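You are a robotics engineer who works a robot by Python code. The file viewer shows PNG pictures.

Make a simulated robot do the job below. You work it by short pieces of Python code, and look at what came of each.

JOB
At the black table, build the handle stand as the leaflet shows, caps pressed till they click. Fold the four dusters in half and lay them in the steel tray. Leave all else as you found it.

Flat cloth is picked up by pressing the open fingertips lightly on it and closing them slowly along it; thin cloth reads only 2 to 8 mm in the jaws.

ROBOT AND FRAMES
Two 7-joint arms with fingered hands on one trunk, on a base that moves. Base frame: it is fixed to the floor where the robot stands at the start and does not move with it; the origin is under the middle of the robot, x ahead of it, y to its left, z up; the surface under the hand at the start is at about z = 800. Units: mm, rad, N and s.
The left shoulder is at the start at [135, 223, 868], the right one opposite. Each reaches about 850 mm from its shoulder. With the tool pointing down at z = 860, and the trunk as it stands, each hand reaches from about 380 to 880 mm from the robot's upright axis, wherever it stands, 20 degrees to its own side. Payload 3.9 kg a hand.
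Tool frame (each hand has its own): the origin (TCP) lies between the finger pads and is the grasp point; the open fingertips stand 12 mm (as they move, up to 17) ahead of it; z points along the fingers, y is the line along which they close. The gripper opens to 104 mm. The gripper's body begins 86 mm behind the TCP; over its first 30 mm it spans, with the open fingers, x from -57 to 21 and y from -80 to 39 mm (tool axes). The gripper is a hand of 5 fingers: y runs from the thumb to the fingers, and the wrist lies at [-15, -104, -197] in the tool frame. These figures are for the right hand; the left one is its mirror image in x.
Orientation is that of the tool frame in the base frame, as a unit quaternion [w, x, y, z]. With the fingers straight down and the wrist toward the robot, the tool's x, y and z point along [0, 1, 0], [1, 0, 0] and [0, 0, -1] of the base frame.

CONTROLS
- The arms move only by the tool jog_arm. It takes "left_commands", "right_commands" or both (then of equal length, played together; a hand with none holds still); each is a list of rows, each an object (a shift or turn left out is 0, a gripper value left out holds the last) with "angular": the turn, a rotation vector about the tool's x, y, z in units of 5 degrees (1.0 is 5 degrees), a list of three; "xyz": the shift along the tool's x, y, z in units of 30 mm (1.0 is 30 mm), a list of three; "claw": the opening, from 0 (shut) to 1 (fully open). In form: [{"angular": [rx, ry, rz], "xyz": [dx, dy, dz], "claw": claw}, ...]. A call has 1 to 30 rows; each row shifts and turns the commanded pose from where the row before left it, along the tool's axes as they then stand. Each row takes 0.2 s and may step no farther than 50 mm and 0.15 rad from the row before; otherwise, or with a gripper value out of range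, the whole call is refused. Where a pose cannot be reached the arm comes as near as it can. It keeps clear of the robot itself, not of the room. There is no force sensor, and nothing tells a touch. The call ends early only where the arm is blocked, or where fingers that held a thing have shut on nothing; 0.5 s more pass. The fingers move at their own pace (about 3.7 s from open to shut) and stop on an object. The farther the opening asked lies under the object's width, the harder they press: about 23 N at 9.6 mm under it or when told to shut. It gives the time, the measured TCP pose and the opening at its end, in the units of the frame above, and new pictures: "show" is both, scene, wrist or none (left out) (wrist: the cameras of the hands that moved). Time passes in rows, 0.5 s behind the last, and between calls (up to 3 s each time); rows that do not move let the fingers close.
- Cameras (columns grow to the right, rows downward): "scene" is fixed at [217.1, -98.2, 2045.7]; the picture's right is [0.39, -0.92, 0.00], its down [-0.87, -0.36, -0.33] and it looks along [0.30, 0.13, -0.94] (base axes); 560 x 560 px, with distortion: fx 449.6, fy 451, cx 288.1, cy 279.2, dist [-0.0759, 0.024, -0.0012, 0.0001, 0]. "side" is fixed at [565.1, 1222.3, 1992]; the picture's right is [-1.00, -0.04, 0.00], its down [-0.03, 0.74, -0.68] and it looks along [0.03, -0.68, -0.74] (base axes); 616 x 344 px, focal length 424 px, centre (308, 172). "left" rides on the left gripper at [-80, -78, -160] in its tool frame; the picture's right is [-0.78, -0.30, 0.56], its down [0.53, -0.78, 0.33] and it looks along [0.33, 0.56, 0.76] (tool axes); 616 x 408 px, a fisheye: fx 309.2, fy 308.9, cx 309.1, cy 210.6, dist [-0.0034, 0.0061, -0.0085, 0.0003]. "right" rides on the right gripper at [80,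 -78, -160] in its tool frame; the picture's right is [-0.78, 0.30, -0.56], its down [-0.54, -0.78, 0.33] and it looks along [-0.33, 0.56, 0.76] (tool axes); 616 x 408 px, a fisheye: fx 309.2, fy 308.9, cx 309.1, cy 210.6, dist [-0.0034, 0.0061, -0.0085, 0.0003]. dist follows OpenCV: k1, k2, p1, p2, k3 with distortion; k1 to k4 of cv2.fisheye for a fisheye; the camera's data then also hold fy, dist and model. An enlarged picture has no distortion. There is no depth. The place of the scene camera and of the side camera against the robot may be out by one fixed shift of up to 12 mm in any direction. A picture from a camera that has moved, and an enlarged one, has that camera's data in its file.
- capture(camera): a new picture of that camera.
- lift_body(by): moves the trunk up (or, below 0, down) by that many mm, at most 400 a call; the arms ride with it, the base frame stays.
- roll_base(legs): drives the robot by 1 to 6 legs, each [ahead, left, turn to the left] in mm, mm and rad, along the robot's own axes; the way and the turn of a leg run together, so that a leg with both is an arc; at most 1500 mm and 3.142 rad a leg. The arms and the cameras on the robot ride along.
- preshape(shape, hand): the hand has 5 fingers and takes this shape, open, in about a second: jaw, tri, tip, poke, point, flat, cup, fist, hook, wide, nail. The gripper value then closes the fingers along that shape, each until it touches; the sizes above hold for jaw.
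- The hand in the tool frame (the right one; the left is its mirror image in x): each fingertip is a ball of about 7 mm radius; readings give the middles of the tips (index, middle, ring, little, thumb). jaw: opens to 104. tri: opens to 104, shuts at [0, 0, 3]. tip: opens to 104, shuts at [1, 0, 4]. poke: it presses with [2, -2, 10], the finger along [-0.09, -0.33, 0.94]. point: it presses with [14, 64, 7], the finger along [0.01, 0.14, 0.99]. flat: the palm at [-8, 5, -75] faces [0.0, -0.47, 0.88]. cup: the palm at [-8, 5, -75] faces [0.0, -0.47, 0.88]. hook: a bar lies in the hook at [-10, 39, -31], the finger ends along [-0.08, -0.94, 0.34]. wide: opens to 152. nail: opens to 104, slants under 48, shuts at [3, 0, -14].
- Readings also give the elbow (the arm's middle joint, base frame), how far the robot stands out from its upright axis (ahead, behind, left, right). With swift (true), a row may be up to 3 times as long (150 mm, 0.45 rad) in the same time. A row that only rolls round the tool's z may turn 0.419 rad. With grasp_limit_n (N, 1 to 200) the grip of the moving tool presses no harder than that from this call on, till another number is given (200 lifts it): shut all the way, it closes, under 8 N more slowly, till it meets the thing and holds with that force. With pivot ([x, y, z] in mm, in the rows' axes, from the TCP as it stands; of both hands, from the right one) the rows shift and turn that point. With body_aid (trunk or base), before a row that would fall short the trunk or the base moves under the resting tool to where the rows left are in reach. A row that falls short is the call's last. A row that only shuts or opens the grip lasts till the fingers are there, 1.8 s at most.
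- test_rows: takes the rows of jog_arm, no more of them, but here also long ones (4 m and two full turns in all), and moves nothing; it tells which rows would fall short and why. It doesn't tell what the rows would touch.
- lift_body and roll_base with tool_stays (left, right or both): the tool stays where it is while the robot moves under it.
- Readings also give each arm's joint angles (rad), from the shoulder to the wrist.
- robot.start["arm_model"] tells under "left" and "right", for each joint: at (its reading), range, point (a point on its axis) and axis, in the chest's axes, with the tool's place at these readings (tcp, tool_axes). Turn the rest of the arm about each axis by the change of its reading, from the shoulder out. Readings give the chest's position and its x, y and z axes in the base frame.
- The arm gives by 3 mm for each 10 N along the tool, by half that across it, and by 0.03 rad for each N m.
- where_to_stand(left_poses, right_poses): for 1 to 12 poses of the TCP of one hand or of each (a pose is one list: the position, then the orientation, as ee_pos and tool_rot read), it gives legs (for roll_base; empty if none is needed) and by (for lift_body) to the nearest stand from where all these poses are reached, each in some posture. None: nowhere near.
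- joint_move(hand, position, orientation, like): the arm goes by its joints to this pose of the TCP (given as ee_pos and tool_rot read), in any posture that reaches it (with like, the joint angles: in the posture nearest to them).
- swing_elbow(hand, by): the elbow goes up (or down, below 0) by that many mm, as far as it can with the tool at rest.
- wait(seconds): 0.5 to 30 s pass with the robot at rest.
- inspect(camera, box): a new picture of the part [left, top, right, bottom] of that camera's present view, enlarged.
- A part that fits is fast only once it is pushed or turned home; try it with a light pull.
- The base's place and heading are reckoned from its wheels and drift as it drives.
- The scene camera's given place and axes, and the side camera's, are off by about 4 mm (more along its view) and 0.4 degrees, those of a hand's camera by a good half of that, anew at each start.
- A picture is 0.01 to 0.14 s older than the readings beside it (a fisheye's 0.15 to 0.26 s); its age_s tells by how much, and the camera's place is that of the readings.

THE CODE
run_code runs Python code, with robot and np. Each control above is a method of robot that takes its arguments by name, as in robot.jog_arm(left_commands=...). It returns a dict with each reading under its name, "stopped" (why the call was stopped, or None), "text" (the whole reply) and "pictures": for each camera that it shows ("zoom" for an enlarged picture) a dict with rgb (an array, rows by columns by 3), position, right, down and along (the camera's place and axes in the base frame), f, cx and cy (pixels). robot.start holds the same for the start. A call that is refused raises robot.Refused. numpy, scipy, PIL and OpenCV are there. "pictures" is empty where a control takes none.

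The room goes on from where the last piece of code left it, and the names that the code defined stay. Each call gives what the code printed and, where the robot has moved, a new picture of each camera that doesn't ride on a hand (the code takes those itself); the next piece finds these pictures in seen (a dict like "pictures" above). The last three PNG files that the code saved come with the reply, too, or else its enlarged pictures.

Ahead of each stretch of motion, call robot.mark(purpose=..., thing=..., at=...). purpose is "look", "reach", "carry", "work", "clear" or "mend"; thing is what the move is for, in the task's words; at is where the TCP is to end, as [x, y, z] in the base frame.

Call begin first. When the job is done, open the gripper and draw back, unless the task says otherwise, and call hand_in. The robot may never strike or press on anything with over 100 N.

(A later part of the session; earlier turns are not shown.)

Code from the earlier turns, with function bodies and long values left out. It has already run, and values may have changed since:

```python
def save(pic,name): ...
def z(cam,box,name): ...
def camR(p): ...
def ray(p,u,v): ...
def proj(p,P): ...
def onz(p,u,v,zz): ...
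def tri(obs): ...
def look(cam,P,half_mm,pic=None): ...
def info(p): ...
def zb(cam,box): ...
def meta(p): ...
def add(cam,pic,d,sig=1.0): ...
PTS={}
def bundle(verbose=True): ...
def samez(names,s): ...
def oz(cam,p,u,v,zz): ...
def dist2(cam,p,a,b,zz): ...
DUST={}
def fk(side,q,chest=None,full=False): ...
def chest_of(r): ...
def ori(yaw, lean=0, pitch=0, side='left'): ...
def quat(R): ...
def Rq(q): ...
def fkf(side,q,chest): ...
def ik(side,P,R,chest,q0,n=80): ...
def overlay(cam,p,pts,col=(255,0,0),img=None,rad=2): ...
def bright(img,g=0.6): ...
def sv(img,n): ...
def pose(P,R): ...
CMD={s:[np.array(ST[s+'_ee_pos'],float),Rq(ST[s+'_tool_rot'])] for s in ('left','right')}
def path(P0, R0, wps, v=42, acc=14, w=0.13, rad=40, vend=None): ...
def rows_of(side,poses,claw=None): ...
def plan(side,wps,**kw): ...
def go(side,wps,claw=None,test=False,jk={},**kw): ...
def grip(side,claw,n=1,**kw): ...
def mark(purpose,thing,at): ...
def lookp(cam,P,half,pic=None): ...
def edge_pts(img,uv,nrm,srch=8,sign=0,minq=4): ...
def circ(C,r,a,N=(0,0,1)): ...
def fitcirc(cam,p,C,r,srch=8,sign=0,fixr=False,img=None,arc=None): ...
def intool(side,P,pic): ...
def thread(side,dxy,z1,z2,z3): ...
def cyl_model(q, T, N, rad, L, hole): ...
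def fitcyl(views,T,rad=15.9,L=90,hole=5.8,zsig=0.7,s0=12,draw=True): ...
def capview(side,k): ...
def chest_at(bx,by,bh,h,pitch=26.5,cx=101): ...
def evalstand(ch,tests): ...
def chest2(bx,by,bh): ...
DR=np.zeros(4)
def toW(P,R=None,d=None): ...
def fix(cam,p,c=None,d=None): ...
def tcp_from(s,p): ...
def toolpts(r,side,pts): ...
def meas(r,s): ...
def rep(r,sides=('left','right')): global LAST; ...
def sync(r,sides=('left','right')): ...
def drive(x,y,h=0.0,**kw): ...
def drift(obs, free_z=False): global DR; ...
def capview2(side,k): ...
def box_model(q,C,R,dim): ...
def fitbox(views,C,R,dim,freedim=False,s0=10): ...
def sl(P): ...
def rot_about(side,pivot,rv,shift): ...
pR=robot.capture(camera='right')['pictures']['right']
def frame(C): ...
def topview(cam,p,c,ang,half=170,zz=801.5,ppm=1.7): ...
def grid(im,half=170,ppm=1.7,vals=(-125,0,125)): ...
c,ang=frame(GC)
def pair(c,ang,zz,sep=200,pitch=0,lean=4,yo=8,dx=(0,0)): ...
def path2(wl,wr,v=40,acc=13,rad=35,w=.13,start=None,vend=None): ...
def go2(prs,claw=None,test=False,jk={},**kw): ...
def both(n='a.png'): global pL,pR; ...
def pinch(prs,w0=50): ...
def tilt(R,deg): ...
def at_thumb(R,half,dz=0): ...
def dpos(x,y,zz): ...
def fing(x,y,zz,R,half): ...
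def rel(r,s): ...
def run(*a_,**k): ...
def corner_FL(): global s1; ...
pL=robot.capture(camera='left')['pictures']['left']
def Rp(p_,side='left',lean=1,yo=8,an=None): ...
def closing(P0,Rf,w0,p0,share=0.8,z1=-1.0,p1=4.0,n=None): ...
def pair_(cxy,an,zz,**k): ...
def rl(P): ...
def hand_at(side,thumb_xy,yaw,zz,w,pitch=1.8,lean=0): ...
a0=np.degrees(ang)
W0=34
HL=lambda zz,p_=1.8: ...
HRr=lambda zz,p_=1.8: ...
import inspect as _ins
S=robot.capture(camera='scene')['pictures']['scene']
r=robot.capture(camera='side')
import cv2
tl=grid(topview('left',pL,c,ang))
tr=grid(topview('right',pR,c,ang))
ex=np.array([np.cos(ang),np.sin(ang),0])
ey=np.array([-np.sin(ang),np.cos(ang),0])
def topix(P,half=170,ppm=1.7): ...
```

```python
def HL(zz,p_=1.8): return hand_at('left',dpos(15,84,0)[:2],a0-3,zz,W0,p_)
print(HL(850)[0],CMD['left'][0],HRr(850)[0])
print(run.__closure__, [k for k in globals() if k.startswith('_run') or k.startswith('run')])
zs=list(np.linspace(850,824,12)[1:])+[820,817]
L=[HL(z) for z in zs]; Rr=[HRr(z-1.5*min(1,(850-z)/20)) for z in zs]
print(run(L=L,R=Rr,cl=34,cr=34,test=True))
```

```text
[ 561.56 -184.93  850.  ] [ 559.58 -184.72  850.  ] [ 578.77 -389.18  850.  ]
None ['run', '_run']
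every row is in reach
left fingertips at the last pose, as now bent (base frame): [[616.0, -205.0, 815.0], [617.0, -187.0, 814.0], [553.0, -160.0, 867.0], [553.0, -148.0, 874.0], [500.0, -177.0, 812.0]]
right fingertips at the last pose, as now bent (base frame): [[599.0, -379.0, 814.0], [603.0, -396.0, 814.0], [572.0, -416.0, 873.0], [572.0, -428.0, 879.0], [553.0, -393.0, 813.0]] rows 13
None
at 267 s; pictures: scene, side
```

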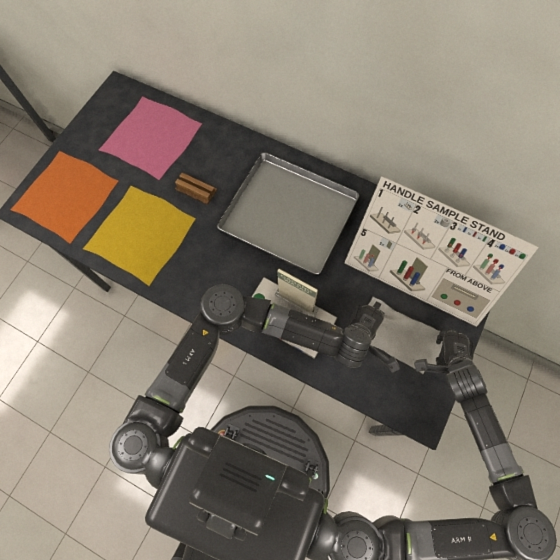

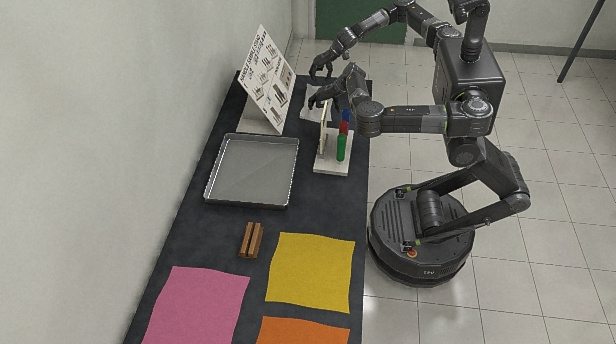

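```python
mark('reach','grey duster',HL(813)[0])
r=run(L=L,R=Rr,cl=34,cr=34)
rep(r)
print({k:v for k,v in r.items() if k not in('pictures','text')})
for s in('left','right'): print(s,meas(r,s)[0]-CMD[s][0])
```

```text
t 270.0 stopped None chest [44.8, -60.2, 1115.1] base [47.1, -61.3, 0.018]
left [ 560.32 -185.3   815.81] meas-cmd [-1.25 -0.38 -1.19] [-0.02  0.01  0.13] open 34.6 q [1.501, -0.024, -1.698, 1.445, 0.74, -1.304, 1.466] elb [402.0, 143.0, 1056.0]
right [ 579.28 -389.13  817.41] meas-cmd [0.51 0.05 1.91] [ 0.04  0.18 -0.05] open 32.7 q [1.571, 1.206, -1.768, 1.822, -2.152, 0.757, -2.358] elb [226.0, -577.0, 1095.0]
t 270.0 stopped None chest [44.8, -60.2, 1115.1] base [47.1, -61.3, 0.018]
left [ 560.32 -185.3   815.81] meas-cmd [-1.25 -0.38 -1.19] [-0.02  0.01  0.13] open 34.6 q [1.501, -0.024, -1.698, 1.445, 0.74, -1.304, 1.466] elb [402.0, 143.0, 1056.0]
right [ 579.28 -389.13  817.41] meas-cmd [0.51 0.05 1.91] [ 0.04  0.18 -0.05] open 32.7 q [1.571, 1.206, -1.768, 1.822, -2.152, 0.757, -2.358] elb [226.0, -577.0, 1095.0]
{'stopped': None, 'clock': 270.0, 'left_ee_pos': [558.8, -186.1, 815.5], 'left_tool_rot': [0.012, 0.759, 0.651, 0.01], 'left_opening': 34.6, 'left_shape': 'tri', 'left_fingertips': [[-8.2, 23.0, 3.7], [9.5, 23.8, 2.9], [25.0, -6.1, -55.1], [36.5, -8.0, -60.5], [-0.4, -24.5, 3.6]], 'left_joint angles': [1.501, -0.024, -1.698, 1.445, 0.74, -1.304, 1.466], 'left_elbow': [402.0, 143.0, 1056.0], 'right_ee_pos': [578.1, -389.9, 817.1], 'right_tool_rot': [0.009, 0.662, 0.749, 0.011], 'right_opening': 32.7, 'right_shape': 'tri', 'right_fingertips': [[7.6, 22.9, 3.7], [-8.8, 24.8, 3.5], [-25.2, -6.7, -55.6], [-37.3, -7.7, -61.2], [0.2, -24.3, 2.4]], 'right_joint angles': [1.571, 1.206, -1.768, 1.822, -2.152, 0.757, -2.358], 'right_elbow': [226.0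, -577.0, 1095.0], "left joints allow a turn about the tool's z of": [2.094, -1.047], "right joints allow a turn about the tool's z of": [5.76, -0.175], 'trunk travel left (down, up)': [-230.0, 161.0], 'robot x, y, heading': [47.1, -61.3, 0.018], 'stands out': [590.0, 400.0, 280.0, 590.0], 'chest position': [44.8, -60.2, 1115.1], 'chest axes': [[0.9953, 0.017, -0.0952], [-0.0168, 0.9999, 0.0022], [0.0952, -0.0006, 0.9955]]}
left [-1.25 -0.38 -1.19]
right [0.51 0.05 1.91]
at 270 s; pictures: scene, side
```

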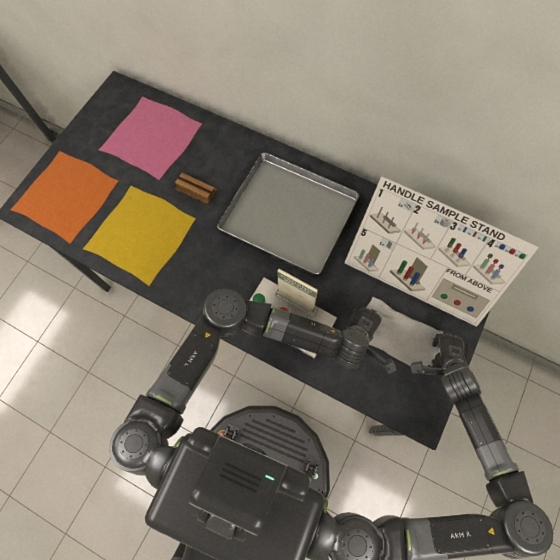

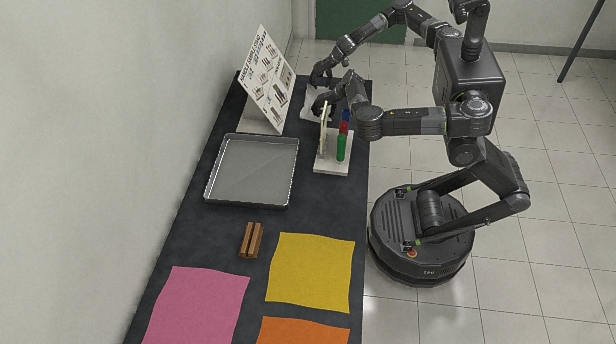

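```python
def tipsz(r,s):
    P,R=meas(r,s); t=np.array(r[s+'_fingertips'])
    return [np.round(P+R@t[i],1) for i in (0,1,4)]
r=run(L=[HL(814.5),HL(813.4)],R=[HRr(811.5),HRr(809.7)],cl=34,cr=34)
for s in('left','right'): print(s,meas(r,s)[0]-CMD[s][0],tipsz(r,s),r[s+'_fingertips'])
both('h1.png')
```

```text
t 270.7 stopped None chest [44.0, -59.9, 1115.2] base [47.1, -61.3, 0.018]
left [ 560.22 -185.5   813.81] meas-cmd [-1.35 -0.58  0.41] [-0.04 -0.15  0.13] open 35.0 q [1.496, -0.028, -1.7, 1.44, 0.735, -1.3, 1.466] elb [401.0, 143.0, 1055.0]
right [ 578.88 -389.33  814.11] meas-cmd [ 0.11 -0.15  4.41] [ 0.13  0.1  -0.05] open 33.3 q [1.56, 1.204, -1.768, 1.819, -2.164, 0.747, -2.351] elb [226.0, -577.0, 1094.0]
left [-1.35 -0.58  0.41] [array([ 581.8, -197.2,  810.9]), array([ 585.3, -179.8,  811.7]), array([ 536.1, -182.1,  809.4])] [[-8.2, 23.0, 3.7], [9.5, 23.8, 2.9], [25.0, -6.1, -55.1], [36.5, -8.0, -60.5], [-0.4, -24.5, 3.6]]
right [ 0.11 -0.15  4.41] [array([ 602.1, -378.1,  811.1]), array([ 604.7, -395. ,  811.3]), array([ 554.8, -392.1,  811. ])] [[8.3, 24.3, 3.8], [-8.8, 24.8, 3.5], [-25.2, -6.7, -55.6], [-37.3, -7.7, -61.2], [0.2, -24.3, 2.4]]
at 271 s; pictures: scene, side, h1.png
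```

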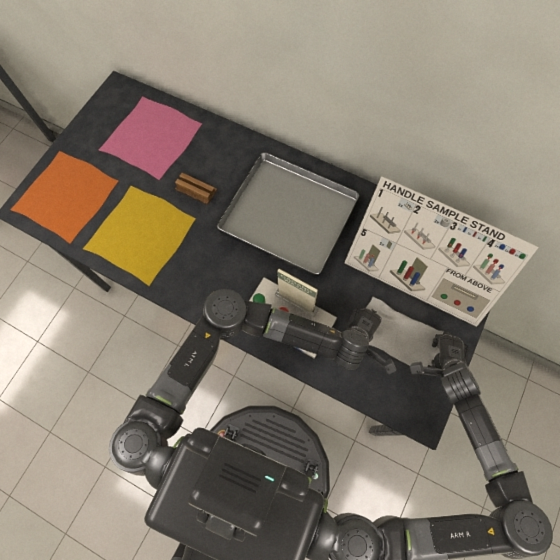

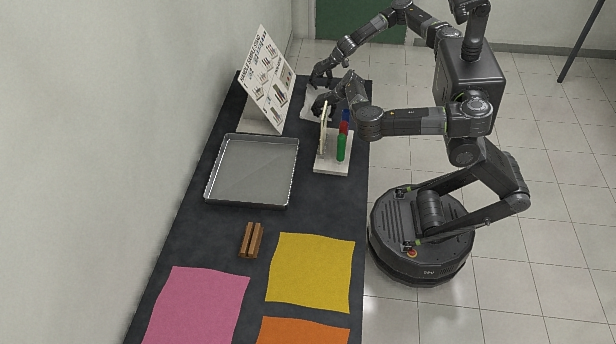

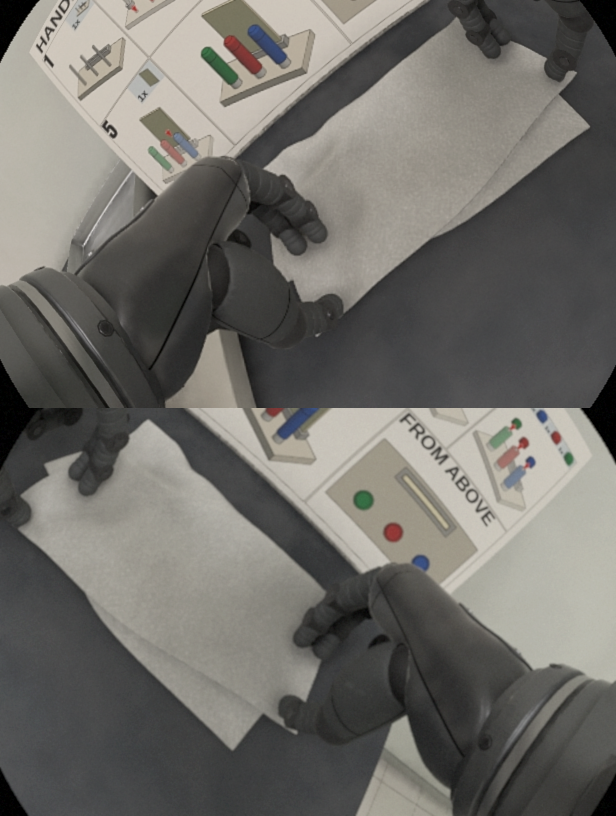

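```python
PL0=HL(813.5)[0]; PR0=HRr(810.3,3.3)[0]
RfL=lambda p:ori(a0-3,0,p,'left'); RfR=lambda p:ori(a0+13,0,p,'right')
pl,cl_=closing(PL0,RfL,34,1.8,share=.8,z1=-1,p1=4)
pr,cr_=closing(PR0,RfR,34,3.3,share=.8,z1=-1,p1=5.2)
for (P,R),w,(P2,R2),w2 in zip(pl,cl_,pr,cr_): print(P,round(np.degrees(np.arcsin(R[2,1])),2),w,'|',P2,round(np.degrees(np.arcsin(R2[2,1])),2),w2)
print(np.allclose(RfL(1.8),HL(813)[1]),np.allclose(RfR(1.8),HRr(813)[1]))
sv(np.hstack([lookp('left',meas(r,'left')[0],45),lookp('right',meas(r,'right')[0],45)]) if False else np.zeros((4,4,3),np.uint8),'z.png')
a=lookp('left',meas(r,'left')[0],50); print(type(a))
```

```text
[ 563.48 -185.23  813.36] 1.92 29.142857142857146 | [ 580.7  -388.94  810.16] 3.4 29.142857142857146
[ 565.4  -185.53  813.21] 2.14 24.285714285714285 | [ 582.63 -388.71  810.01] 3.59 24.285714285714285
[ 567.32 -185.84  813.07] 2.42 19.428571428571427 | [ 584.55 -388.47  809.87] 3.83 19.428571428571427
[ 569.24 -186.14  812.93] 2.75 14.571428571428573 | [ 586.48 -388.23  809.73] 4.12 14.571428571428573
[ 571.16 -186.44  812.79] 3.13 9.714285714285714 | [ 588.41 -387.99  809.59] 4.45 9.714285714285714
[ 573.08 -186.75  812.64] 3.55 4.8571428571428585 | [ 590.34 -387.76  809.44] 4.81 4.8571428571428585
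[ 575.   -187.05  812.5 ] 4.0 0.0 | [ 592.27 -387.52  809.3 ] 5.2 0.0
[ 575.   -187.05  812.5 ] 4.0 0 | [ 592.27 -387.52  809.3 ] 5.2 0
[ 575.   -187.05  812.5 ] 4.0 0 | [ 592.27 -387.52  809.3 ] 5.2 0
True True
<class 'dict'>
at 271 s; pictures: none, as the robot has not moved
```

```python
mark('work','grey duster',pl[-1][0])
r=run(L=[(PL0,RfL(1.8))]+pl,R=[(PR0,RfR(3.3))]+pr,cl=[34]+list(cl_),cr=[34]+list(cr_))
for s in('left','right'): print(s,meas(r,s)[0]-CMD[s][0],tipsz(r,s),r[s+'_fingertips'])
both('h1.png')
```

```text
t 273.2 stopped None chest [43.8, -59.8, 1113.8] base [47.1, -61.3, 0.018]
left [ 572.62 -187.42  813.21] meas-cmd [-2.38 -0.37  0.71] [-0.1   0.03  0.29] open 5.0 q [1.438, -0.028, -1.635, 1.414, 0.644, -1.316, 1.421] elb [398.0, 142.0, 1035.0]
right [ 592.18 -387.95  812.91] meas-cmd [-0.08 -0.43  3.61] [0.16 0.01 0.04] open 6.9 q [1.534, 1.196, -1.756, 1.803, -2.241, 0.695, -2.299] elb [228.0, -575.0, 1089.0]
left [-2.38 -0.37  0.71] [array([ 582.9, -197.6,  809.4]), array([ 575.9, -178.1,  813.3]), array([ 571. , -191. ,  812.9])] [[-8.5, 11.4, 4.6], [9.7, 1.8, 0.0], [24.8, -3.8, -66.0], [36.9, -4.8, -71.0], [-3.8, -1.1, 0.2]]
right [-0.08 -0.43  3.61] [array([ 601.4, -377.5,  809.5]), array([ 602. , -395.8,  811.8]), array([ 590.6, -386.8,  813.2])] [[9.2, 10.1, 4.4], [-9.0, 8.6, 1.9], [-24.6, -4.7, -65.9], [-36.4, -5.6, -70.2], [1.3, -1.4, -0.4]]
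at 274 s; pictures: scene, side, h1.png
```

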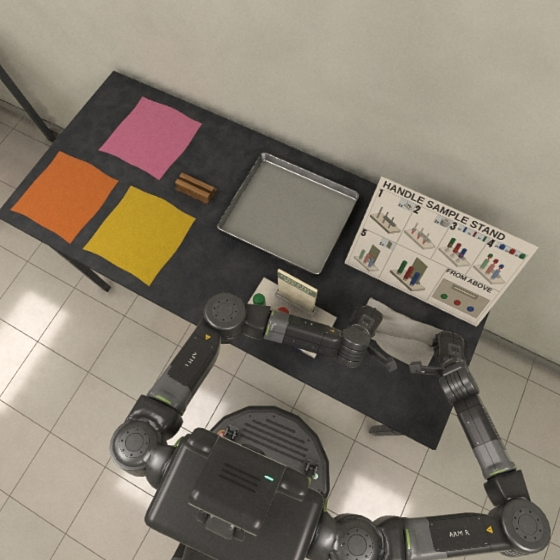

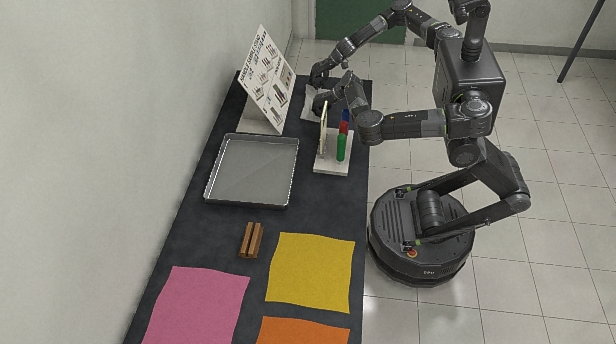

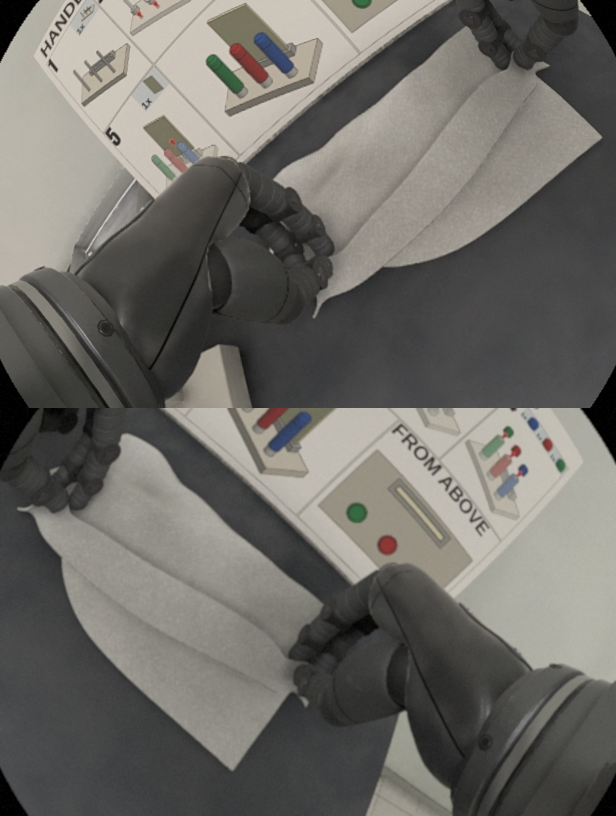

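```python
PL1,RL1=CMD['left']; PR1,RR1=CMD['right']
mark('carry','grey duster',PL1+[0,0,70])
dz=[3,8,16,28,42,56,66,70]
r=run(L=[(PL1+[0,0,d],RL1) for d in dz],R=[(PR1+[0,0,d],RR1) for d in dz],cl=0,cr=0)
for s in('left','right'): print(s,r[s+'_fingertips'])
both('h1.png')
```

```text
t 276.0 stopped None chest [45.0, -60.3, 1114.3] base [47.1, -61.3, 0.018]
left [ 573.51 -187.92  881.61] meas-cmd [-1.48 -0.87 -0.89] [0.06 0.01 0.3 ] open 1.0 q [1.545, -0.019, -1.552, 1.464, 0.749, -1.408, 1.372] elb [404.0, 145.0, 1072.0]
right [ 592.48 -387.55  880.81] meas-cmd [ 0.22 -0.04  1.51] [0.15 0.17 0.04] open 5.6 q [1.686, 1.232, -1.726, 1.857, -2.07, 0.829, -2.414] elb [219.0, -580.0, 1111.0]
left [[-13.0, 12.0, 5.2], [10.1, -3.1, -2.3], [24.8, -3.8, -66.0], [36.9, -4.8, -71.0], [-6.0, 0.0, -0.4]]
right [[7.3, 10.5, 3.8], [-11.1, 7.3, 2.3], [-24.6, -4.7, -65.9], [-36.4, -5.6, -70.2], [0.4, -3.2, -0.2]]
at 276 s; pictures: scene, side, h1.png
```

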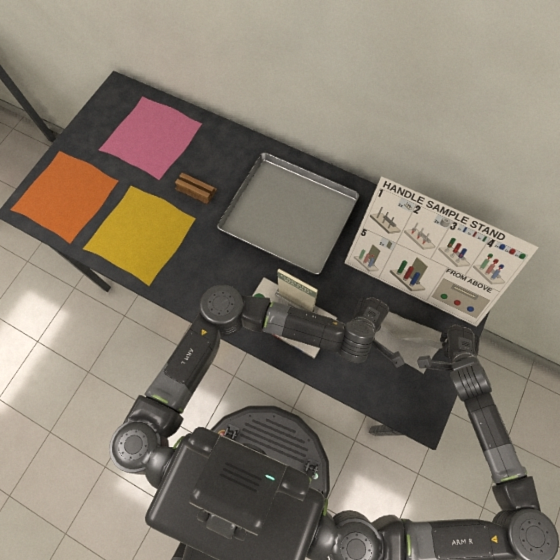

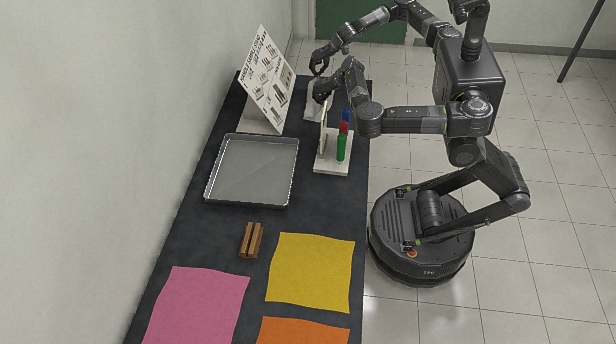

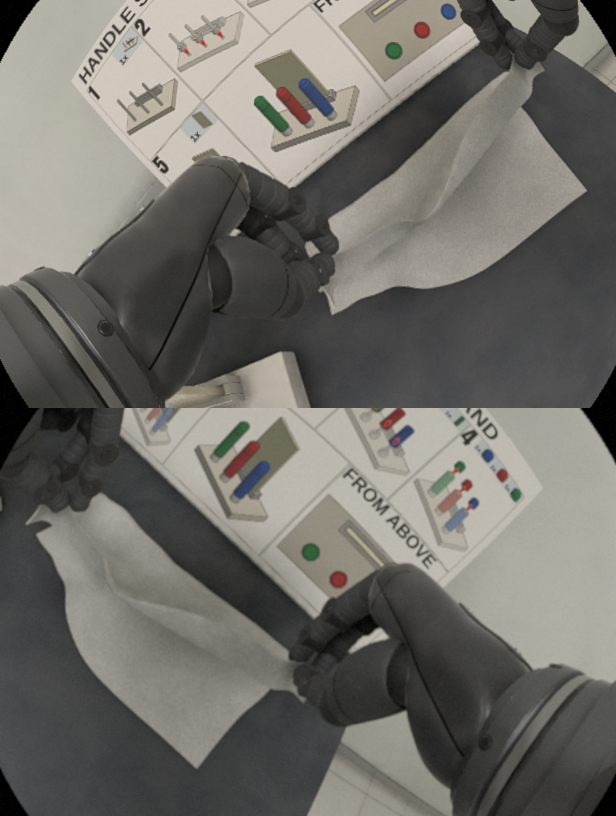

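```python
a=robot.inspect(camera='right',box=[0,30,200,230])['pictures']['zoom']
b=robot.inspect(camera='left',box=[250,190,450,390])['pictures']['zoom']
print(a['rgb'].shape,b['rgb'].shape)
sv(bright(a['rgb'],.8),'za.png'); sv(bright(b['rgb'],.8),'zb.png')
d=robot.inspect(camera='scene',box=[340,270,480,410])['pictures']['zoom']; sv(bright(d['rgb'],.8),'zc.png')
```

```text
(616, 616, 3) (616, 616, 3)
at 276 s; pictures: za.png, zb.png, zc.png
```

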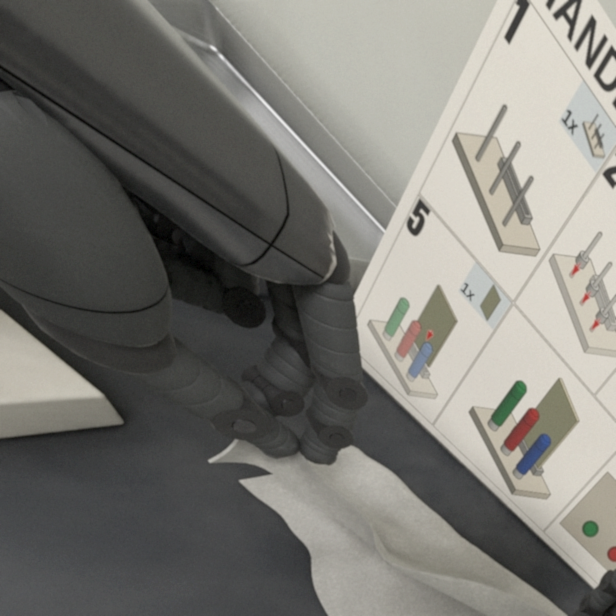

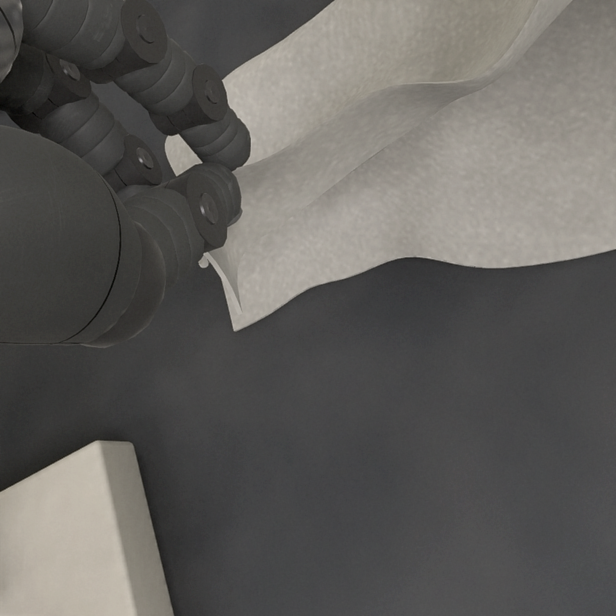

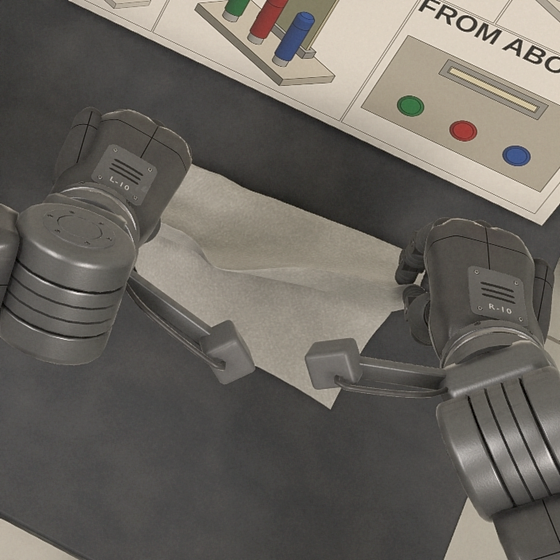

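```python
print(tri([(fix('right',a),240,480),(fix('left',b),235,330)]))
print(tri([(fix('right',a),209,461),(fix('left',b),201,263)]))
print(tri([(fix('right',pR),197,768-408),(fix('left',pL),586,190)]))
print(oz('right',a,240,480,801.5),oz('left',b,235,330,801.5))
```

```text
(array([ 575.05, -149.99,  803.54]), array([0.32, 0.32]))
(array([ 550.94, -189.98,  883.19]), array([7.46, 7.46]))
(array([ 515.7 , -375.59,  802.38]), array([0.38, 0.38]))
[ 575.49 -148.68  801.5 ] [ 576.27 -148.95  801.5 ]
at 276 s; pictures: none, as the robot has not moved
```

```python
G=dict(yl=-13.9,yr=2.1,pl=4.,pr=4.,dzr=-1.5,dzl=1.0)
def gp(cxy,an,zz,sep=205,dp=0,g=None,dyl=0,dyr=0):
    g=g or G; a=np.radians(an); e=np.array([-np.sin(a),np.cos(a),0]); C=np.array([cxy[0],cxy[1],zz],float)
    return dict(left=(C+e*sep/2+[0,0,g['dzl']],ori(an+g['yl']+dyl,0,g['pl']+dp,'left')),right=(C-e*sep/2+[0,0,g['dzr']],ori(an+g['yr']+dyr,0,g['pr']+dp,'right')))
TA=-3.6; TC=np.array([815.,151.]); tex=np.array([np.cos(np.radians(TA)),np.sin(np.radians(TA))]); tey=np.array([-tex[1],tex[0]])
def tp(x,y=0): return TC+tex*x+tey*y
w=[gp((610,-286),2,980),gp((625,-280),-1,1085),gp((628,-105),TA,1120)]
go2(w,claw=0,test=True)
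for st in [(250,195,TA),(240,170,TA),(240,150,TA)]:
    ch=chest2(*st) 
    tests=[]
    for q in [gp(tp(8),TA,1120),gp(tp(8),TA,1045),gp(tp(135),TA,930),gp(tp(20),TA,816)]:
        tests+=[('left',)+q['left'],('right',)+q['right']]
    print(st); print(evalstand(ch,tests))
```

```text
every row is in reach
left fingertips at the last pose, as now bent (base frame): [[638.0, -19.0, 1116.0], [630.0, 7.0, 1122.0], [629.0, 23.0, 1186.0], [631.0, 35.0, 1190.0], [628.0, -10.0, 1120.0]]
right fingertips at the last pose, as now bent (base frame): [[629.0, -201.0, 1116.0], [626.0, -218.0, 1118.0], [610.0, -232.0, 1185.0], [607.0, -244.0, 1189.0], [616.0, -207.0, 1120.0]] rows 12
(250, 195, -3.6)
[np.float64(0.63), np.float64(0.64), np.float64(0.69), np.float64(0.72), np.float64(0.75), np.float64(0.76), np.float64(0.87), np.float64(0.47)]
(240, 170, -3.6)
[np.float64(0.63), np.float64(0.65), np.float64(0.71), np.float64(0.73), np.float64(0.78), np.float64(0.67), np.float64(0.89), np.float64(0.5)]
(240, 150, -3.6)
[np.float64(0.63), np.float64(0.65), np.float64(0.71), np.float64(0.72), np.float64(0.83), np.float64(0.63), np.float64(0.87), np.float64(0.5)]
at 276 s; pictures: scene, side
```

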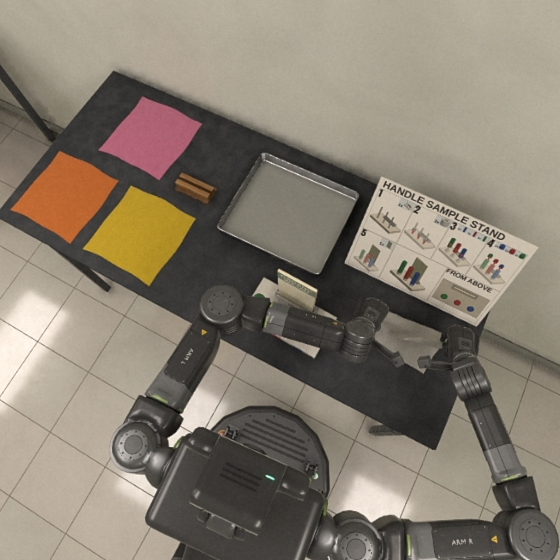

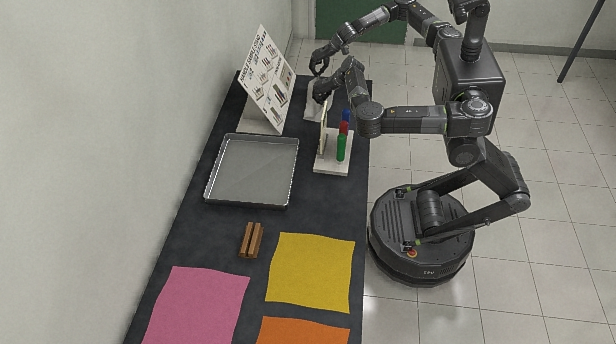

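```python
mark('carry','grey duster',w[-1]['left'][0])
r=go2(w,claw=0,v=30,acc=8)
r=robot.wait(seconds=0.5)
both('h1.png')
```

```text
t 279.8 stopped None chest [45.5, -58.3, 1114.2] base [47.1, -61.3, 0.018]
left [ 631.52   -2.42 1120.31] meas-cmd [-2.91  0.28 -0.69] [-0.24 -0.23 -0.1 ] open 0.7 q [1.908, 0.417, -1.288, 1.461, 1.271, -1.431, 0.724] elb [374.0, 286.0, 1190.0]
right [ 621.18 -206.6  1120.41] meas-cmd [-0.38  0.7   1.91] [ 0.03 -0.22  0.35] open 5.3 q [2.108, 0.66, -1.559, 1.63, -1.813, 1.447, -2.128] elb [335.0, -461.0, 1227.0]
at 281 s; pictures: scene, side, h1.png
```

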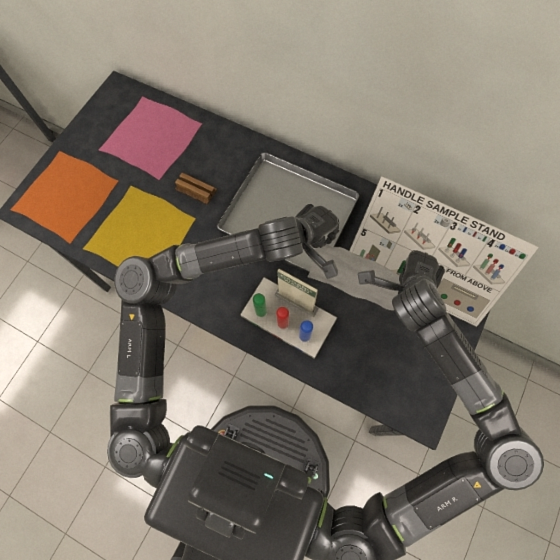

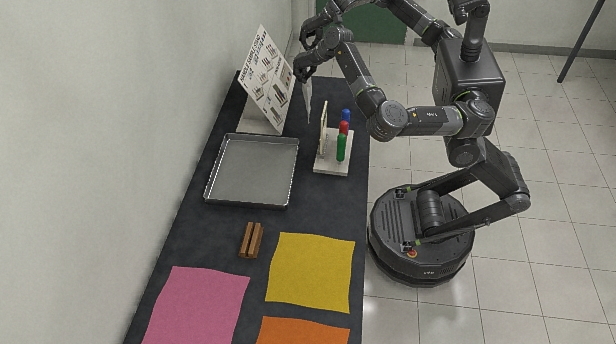

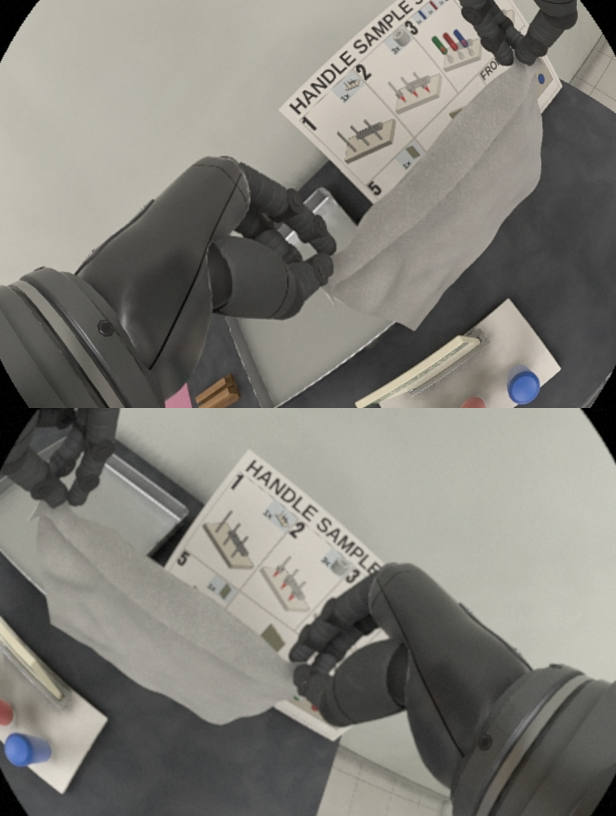

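```python
d=robot.inspect(camera='side',box=[260,40,360,140])['pictures']['zoom']; sv(bright(d['rgb'],.8),'zc.png')
a=robot.inspect(camera='right',box=[10,60,330,340])['pictures']['zoom']
b=robot.inspect(camera='left',box=[290,40,580,350])['pictures']['zoom']
sv(bright(a['rgb'],1.3),'za.png'); sv(bright(b['rgb'],1.3),'zb.png')
print(tri([(fix('right',pR),49,620-408),(fix('left',pL),414,329)]))
print(tri([(fix('right',pR),220,724-408),(fix('left',pL),537,185)]))
```

```text
(array([608.93,   7.96, 935.84]), array([1.07, 1.07]))
(array([ 630.68, -243.23,  852.26]), array([0.34, 0.34]))
at 281 s; pictures: zc.png, za.png, zb.png
```

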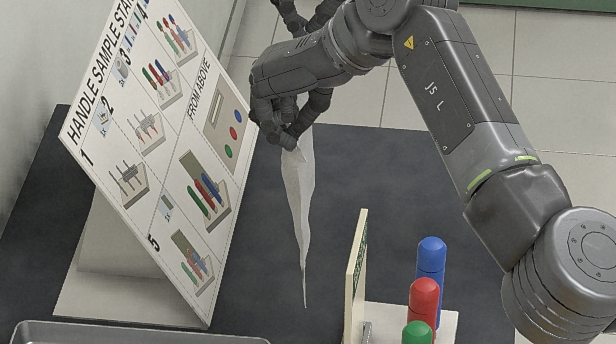

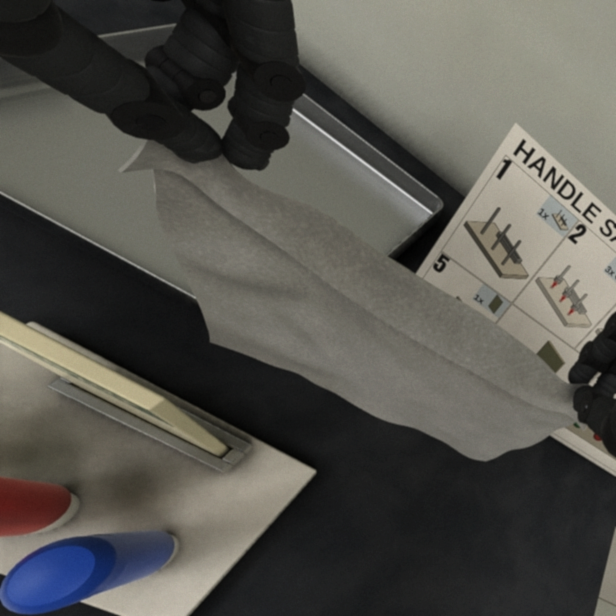

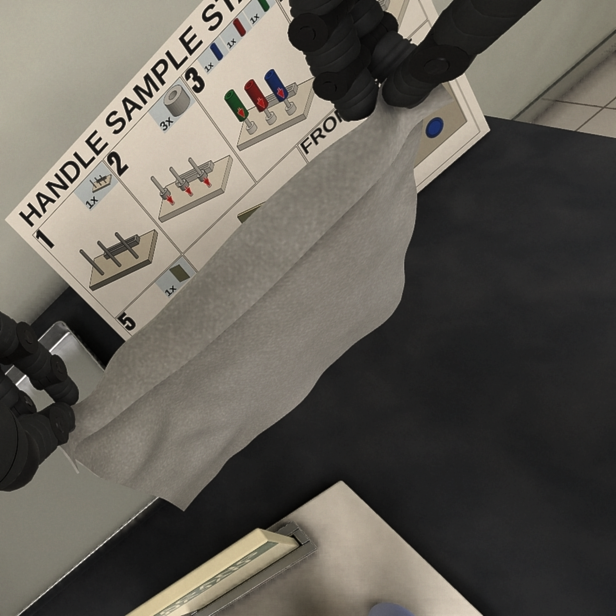

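```python
print(tri([(fix('right',a),211,344),(fix('left',b),186,511)]))
print(tri([(fix('right',a),211,344),(fix('side',d),305,307)]))
print(tri([(fix('left',b),186,511),(fix('side',d),305,307)]))
print(tri([(fix('right',a),485,461),(fix('left',b),400,303)]))
for P in [(632,20,880),(620,-228,880),(632,20,1000),(620,-228,1000)]:
    print(P,proj(fix('right',a),np.array(P,float)),proj(fix('left',b),np.array(P,float)),proj(fix('side',d),np.array(P,float)))
e=robot.inspect(camera='scene',box=[300,210,440,350])['pictures']['zoom']; sv(bright(e['rgb'],.9),'zc.png')
```

```text
(array([614.75,  14.52, 903.67]), array([0.59, 0.59]))
(array([614.45,  13.12, 907.06]), array([1.06, 1.06]))
(array([614.92,  13.8 , 907.78]), array([0.55, 0.55]))
(array([ 620.2 , -232.26,  893.04]), array([0.13, 0.13]))
(632, 20, 880) [228.21 334.68] [176.86 502.21] [290.04 329.04]
(620, -228, 880) [477.19 461.18] [394.66 314.12] [309.25 193.03]
(632, 20, 1000) [192.8  259.76] [123.36 485.83] [289.09 245.38]
(620, -228, 1000) [525.53 444.28] [411.14 226.44] [309.39 110.51]
at 281 s; pictures: zc.png
```

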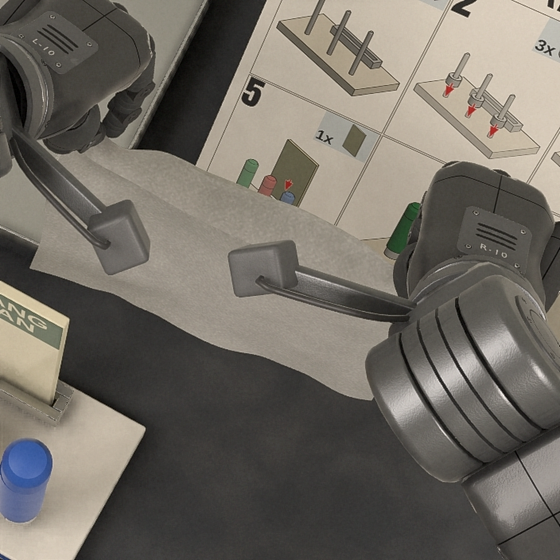

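```python
mark('carry','grey duster',[825,252,1120])
r=drive(238,193,1.0)
r=robot.wait(seconds=0.5); rep(r)
both('h1.png')
S=robot.capture(camera='scene')['pictures']['scene']
for n in ['cFL','cFR','cBL','cBR']: print(n,PTS[n])
print(list(PTS))
```

```text
t 284.2 stopped None chest [232.2, 197.0, 1114.2] base [228.9, 196.5, 0.016]
left [ 818.55  254.47 1120.21] meas-cmd [0. 0. 0.] [0. 0. 0.] open 0.7 q [1.908, 0.415, -1.288, 1.459, 1.271, -1.431, 0.726] elb [559.9, 542.0, 1190.0]
right [ 808.41   50.59 1120.31] meas-cmd [0. 0. 0.] [0. 0. 0.] open 5.3 q [2.108, 0.66, -1.559, 1.632, -1.813, 1.447, -2.128] elb [523.0, -205.0, 1227.0]
t 285.3 stopped None chest [232.5, 197.1, 1114.2] base [228.9, 196.4, 0.016]
left [ 819.05  254.67 1120.11] meas-cmd [ 0.5  0.2 -0.1] [0. 0. 0.] open 0.7 q [1.908, 0.415, -1.288, 1.459, 1.269, -1.431, 0.724] elb [559.9, 542.0, 1190.0]
right [ 808.91   50.59 1120.11] meas-cmd [ 0.5 -0.  -0.2] [ 0.    0.16 -0.  ] open 5.3 q [2.108, 0.66, -1.559, 1.632, -1.813, 1.447, -2.128] elb [523.0, -205.0, 1227.0]
cFL [466.42 153.55 821.73]
cFR [436.76 -81.8  821.53]
cBL [594.43 138.24 821.6 ]
cBR [564.24 -98.36 821.47]
['B', 'G', 'R', 'cBL', 'cBR', 'cFL', 'cFR', 'capB', 'capG', 'capR', 'gry1', 'gry2', 'gry4', 'hB', 'hG', 'hR', 'kL', 'kR', 'leaf', 'slot1', 'slot2', 'sp1', 'sp2', 'sp3', 'yel1', 'Bb', 'Gb', 'Rb', 'h1']
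at 287 s; pictures: scene, side, h1.png
```

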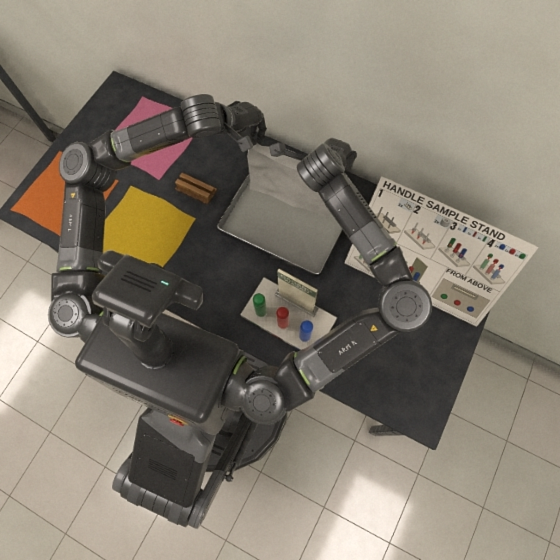

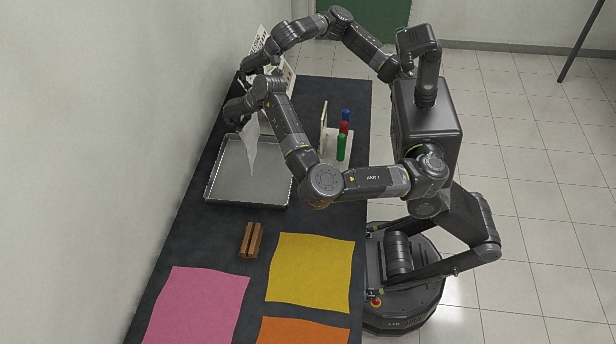

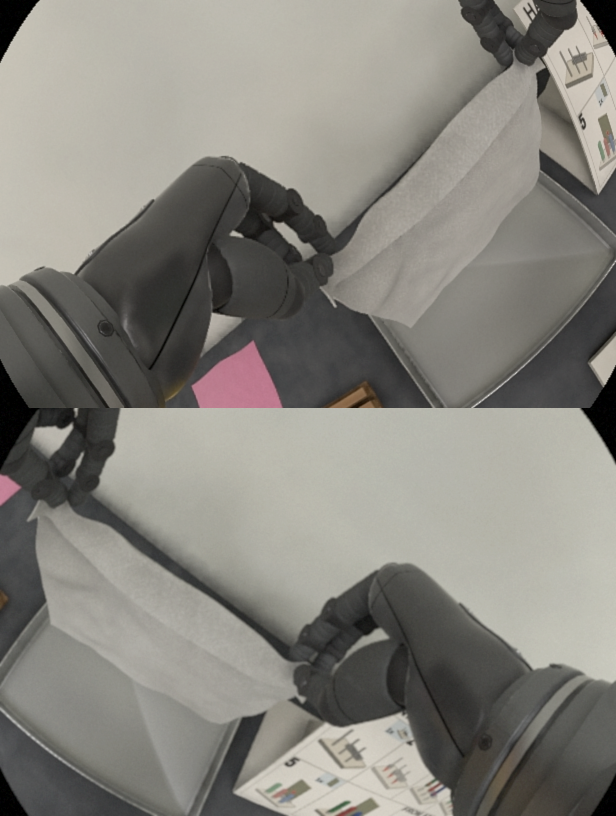

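```python
RIM=np.array([(679,325,838),(972,307,838),(951,-22,838),(659,-6,838)],float)
def drawpoly(cam,p,pts,img,col=(255,0,0),n=20):
    for i in range(len(pts)):
        A,B=pts[i],pts[(i+1)%len(pts)]
        for t in np.linspace(0,1,n):
            u=proj(fix(cam,p),A+(B-A)*t)
            if np.all(np.isfinite(u)): cv2.circle(img,(int(round(u[0]*img.shape[1]/p['rgb'].shape[1])),int(round(u[1]*img.shape[0]/p['rgb'].shape[0]))),1,col,-1)
    return img
a=robot.inspect(camera='right',box=[0,150,300,408])['pictures']['zoom']
b=robot.inspect(camera='left',box=[340,140,616,408])['pictures']['zoom']
e=robot.inspect(camera='scene',box=[200,120,380,300])['pictures']['zoom']
sv(drawpoly('right',a,RIM,bright(a['rgb'],1.1).copy()),'za.png'); sv(drawpoly('left',b,RIM,bright(b['rgb'],1.1).copy()),'zb.png'); sv(drawpoly('scene',e,RIM,bright(e['rgb'],1.).copy()),'zc.png')
```

```text
at 287 s; pictures: za.png, zb.png, zc.png
```

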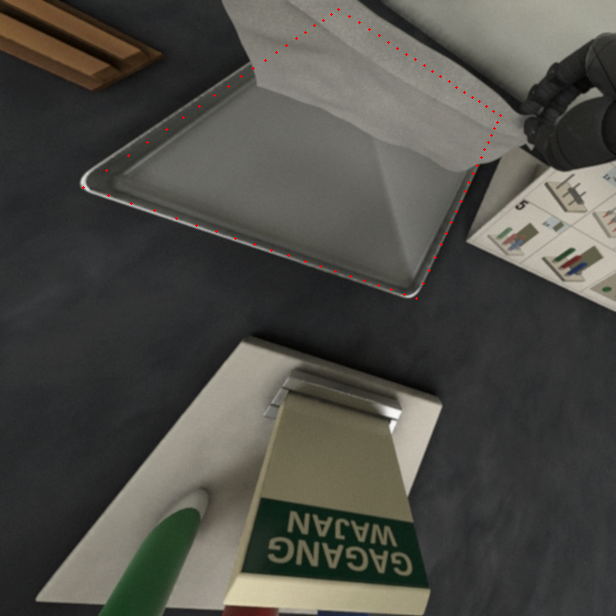

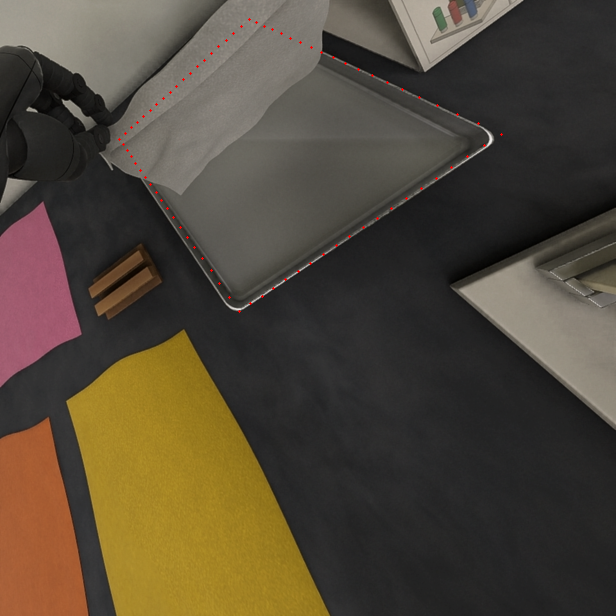

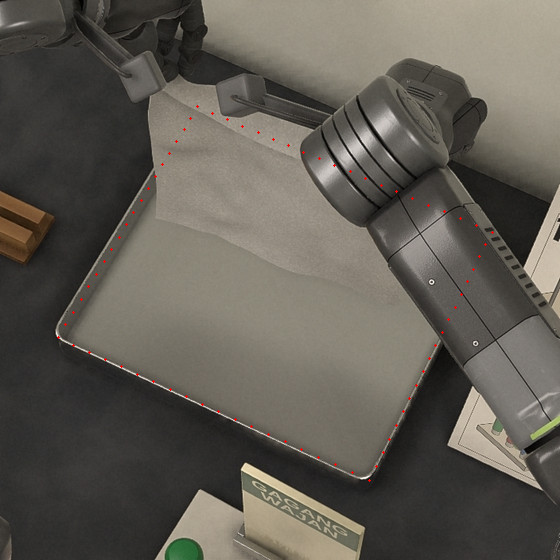

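```python
BLc=tri([(fix('right',a),258,86),(fix('left',b),183,194)]); print(BLc)
print(tri([(fix('right',a),258,86),(fix('scene',e),157,217)]))
BRc=tri([(fix('right',a),467,171),(fix('left',b),320,58)]); print(BRc)
# landmark check
print(oz('right',a,247,338,821.6),PTS['cBL'],oz('right',a,442,402,821.5),PTS['cBR'],oz('right',a,38,598,821.7),PTS['cFL'])
print(oz('left',b,452,286,821.6))
print(oz('left',b,184,330,801.5),oz('left',b,67,401,801.5),DUST['yellow'] if 'yellow' in DUST else DUST)
print(oz('scene',e,59,330,838),oz('scene',e,152,172,838),oz('scene',e,440,346,838),oz('scene',e,378,470,838))
print(oz('right',a,87,176,838),oz('right',a,247,63,838),oz('right',a,419,288,838),oz('right',a,476,167,838))
```

```text
(array([797.77, 267.12, 917.59]), array([0.08, 0.08]))
(array([798.32, 267.67, 914.05]), array([0.7, 0.7]))
(array([820.27,   3.46, 858.12]), array([2.01, 2.01]))
[598.81 137.7  821.6 ] [594.43 138.24 821.6 ] [569.02 -96.23 821.5 ] [564.24 -98.36 821.47] [469.01 154.24 821.7 ] [466.42 153.55 821.73]
[600.41 141.96 821.6 ]
[696.02 418.43 801.5 ] [720.54 664.35 801.5 ] [[468.38 690.31 801.  ]
 [719.75 665.13 801.  ]
 [694.5  415.55 801.  ]
 [446.13 448.53 801.  ]]
[686.66 327.11 838.  ] [882.72 317.65 838.  ] [813.57 -18.74 838.  ] [671.49 -10.22 838.  ]
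[686.85 329.75 838.  ] [835.3  324.14 838.  ] [668.84  -4.73 838.  ] [839.67 -15.36 838.  ]
at 287 s; pictures: none, as the robot has not moved
```

```python
d=robot.inspect(camera='side',box=[190,90,320,210])['pictures']['zoom']; sv(bright(d['rgb'],.9),'zc.png')
b2=robot.inspect(camera='left',box=[480,130,580,230])['pictures']['zoom']; sv(bright(b2['rgb'],1.1),'zb.png')
a2=robot.inspect(camera='right',box=[170,260,270,350])['pictures']['zoom']; sv(bright(a2['rgb'],1.1),'za.png')
```

```text
at 287 s; pictures: zc.png, zb.png, za.png
```

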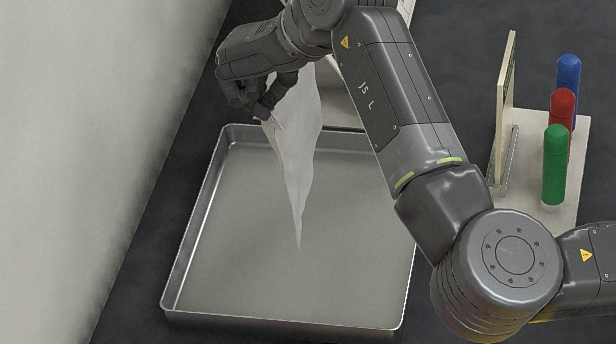

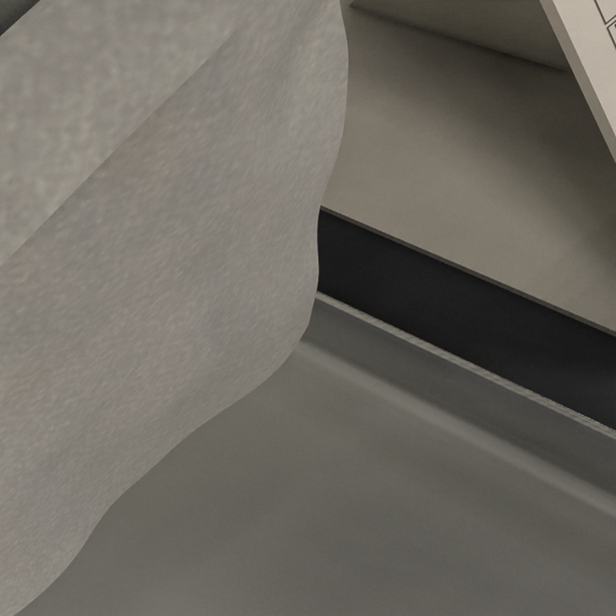

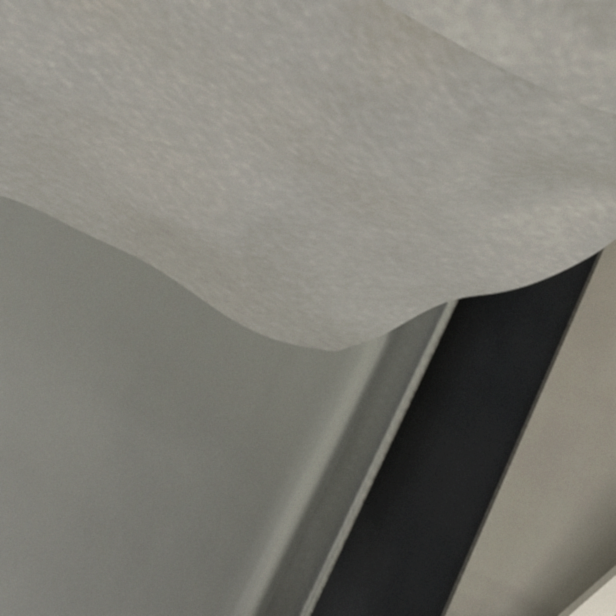

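```python
print(tri([(fix('side',d),299,253),(fix('left',b),183,194),(fix('scene',e),157,217)]))
print(tri([(fix('right',a2),345,349),(fix('left',b2),308,330)]))
for P in [(810,28,893),(830,28,893),(810,28,870)]:
    print(proj(fix('right',a2),np.array(P,float)),proj(fix('left',b2),np.array(P,float)))
TC=np.array([817.,155.])
def lay(xl,xr,zl,zr,sep=205,dp=0,yc=0,g=None,an=TA):
    g=g or G
    d=np.sqrt(max(sep**2-(xl-xr)**2-(zl-zr)**2,1))
    Pl=np.r_[tp(xl,yc+d/2),zl]; Pr=np.r_[tp(xr,yc-d/2),zr]
    return dict(left=(Pl,ori(an+g['yl'],0,g['pl']+dp,'left')),right=(Pr,ori(an+g['yr'],0,g['pr']+dp,'right')))
print(CMD['left'][0],CMD['right'][0],lay(0,0,1120,1120)['left'][0],lay(0,0,1120,1120)['right'][0])
```

```text
(array([801.43, 269.45, 905.84]), array([0.25, 0.75, 0.8 ]))
(array([810.22,  20.  , 884.15]), array([0.84, 0.84]))
[326.68 335.5 ] [289.04 334.5 ]
[362.36 255.44] [224.14 306.26]
[293.72 347.2 ] [283.4  366.23]
[ 818.55  254.47 1120.21] [ 808.41   50.59 1120.31] [ 823.44  257.3  1120.  ] [ 810.56   52.7  1120.  ]
at 287 s; pictures: none, as the robot has not moved
```

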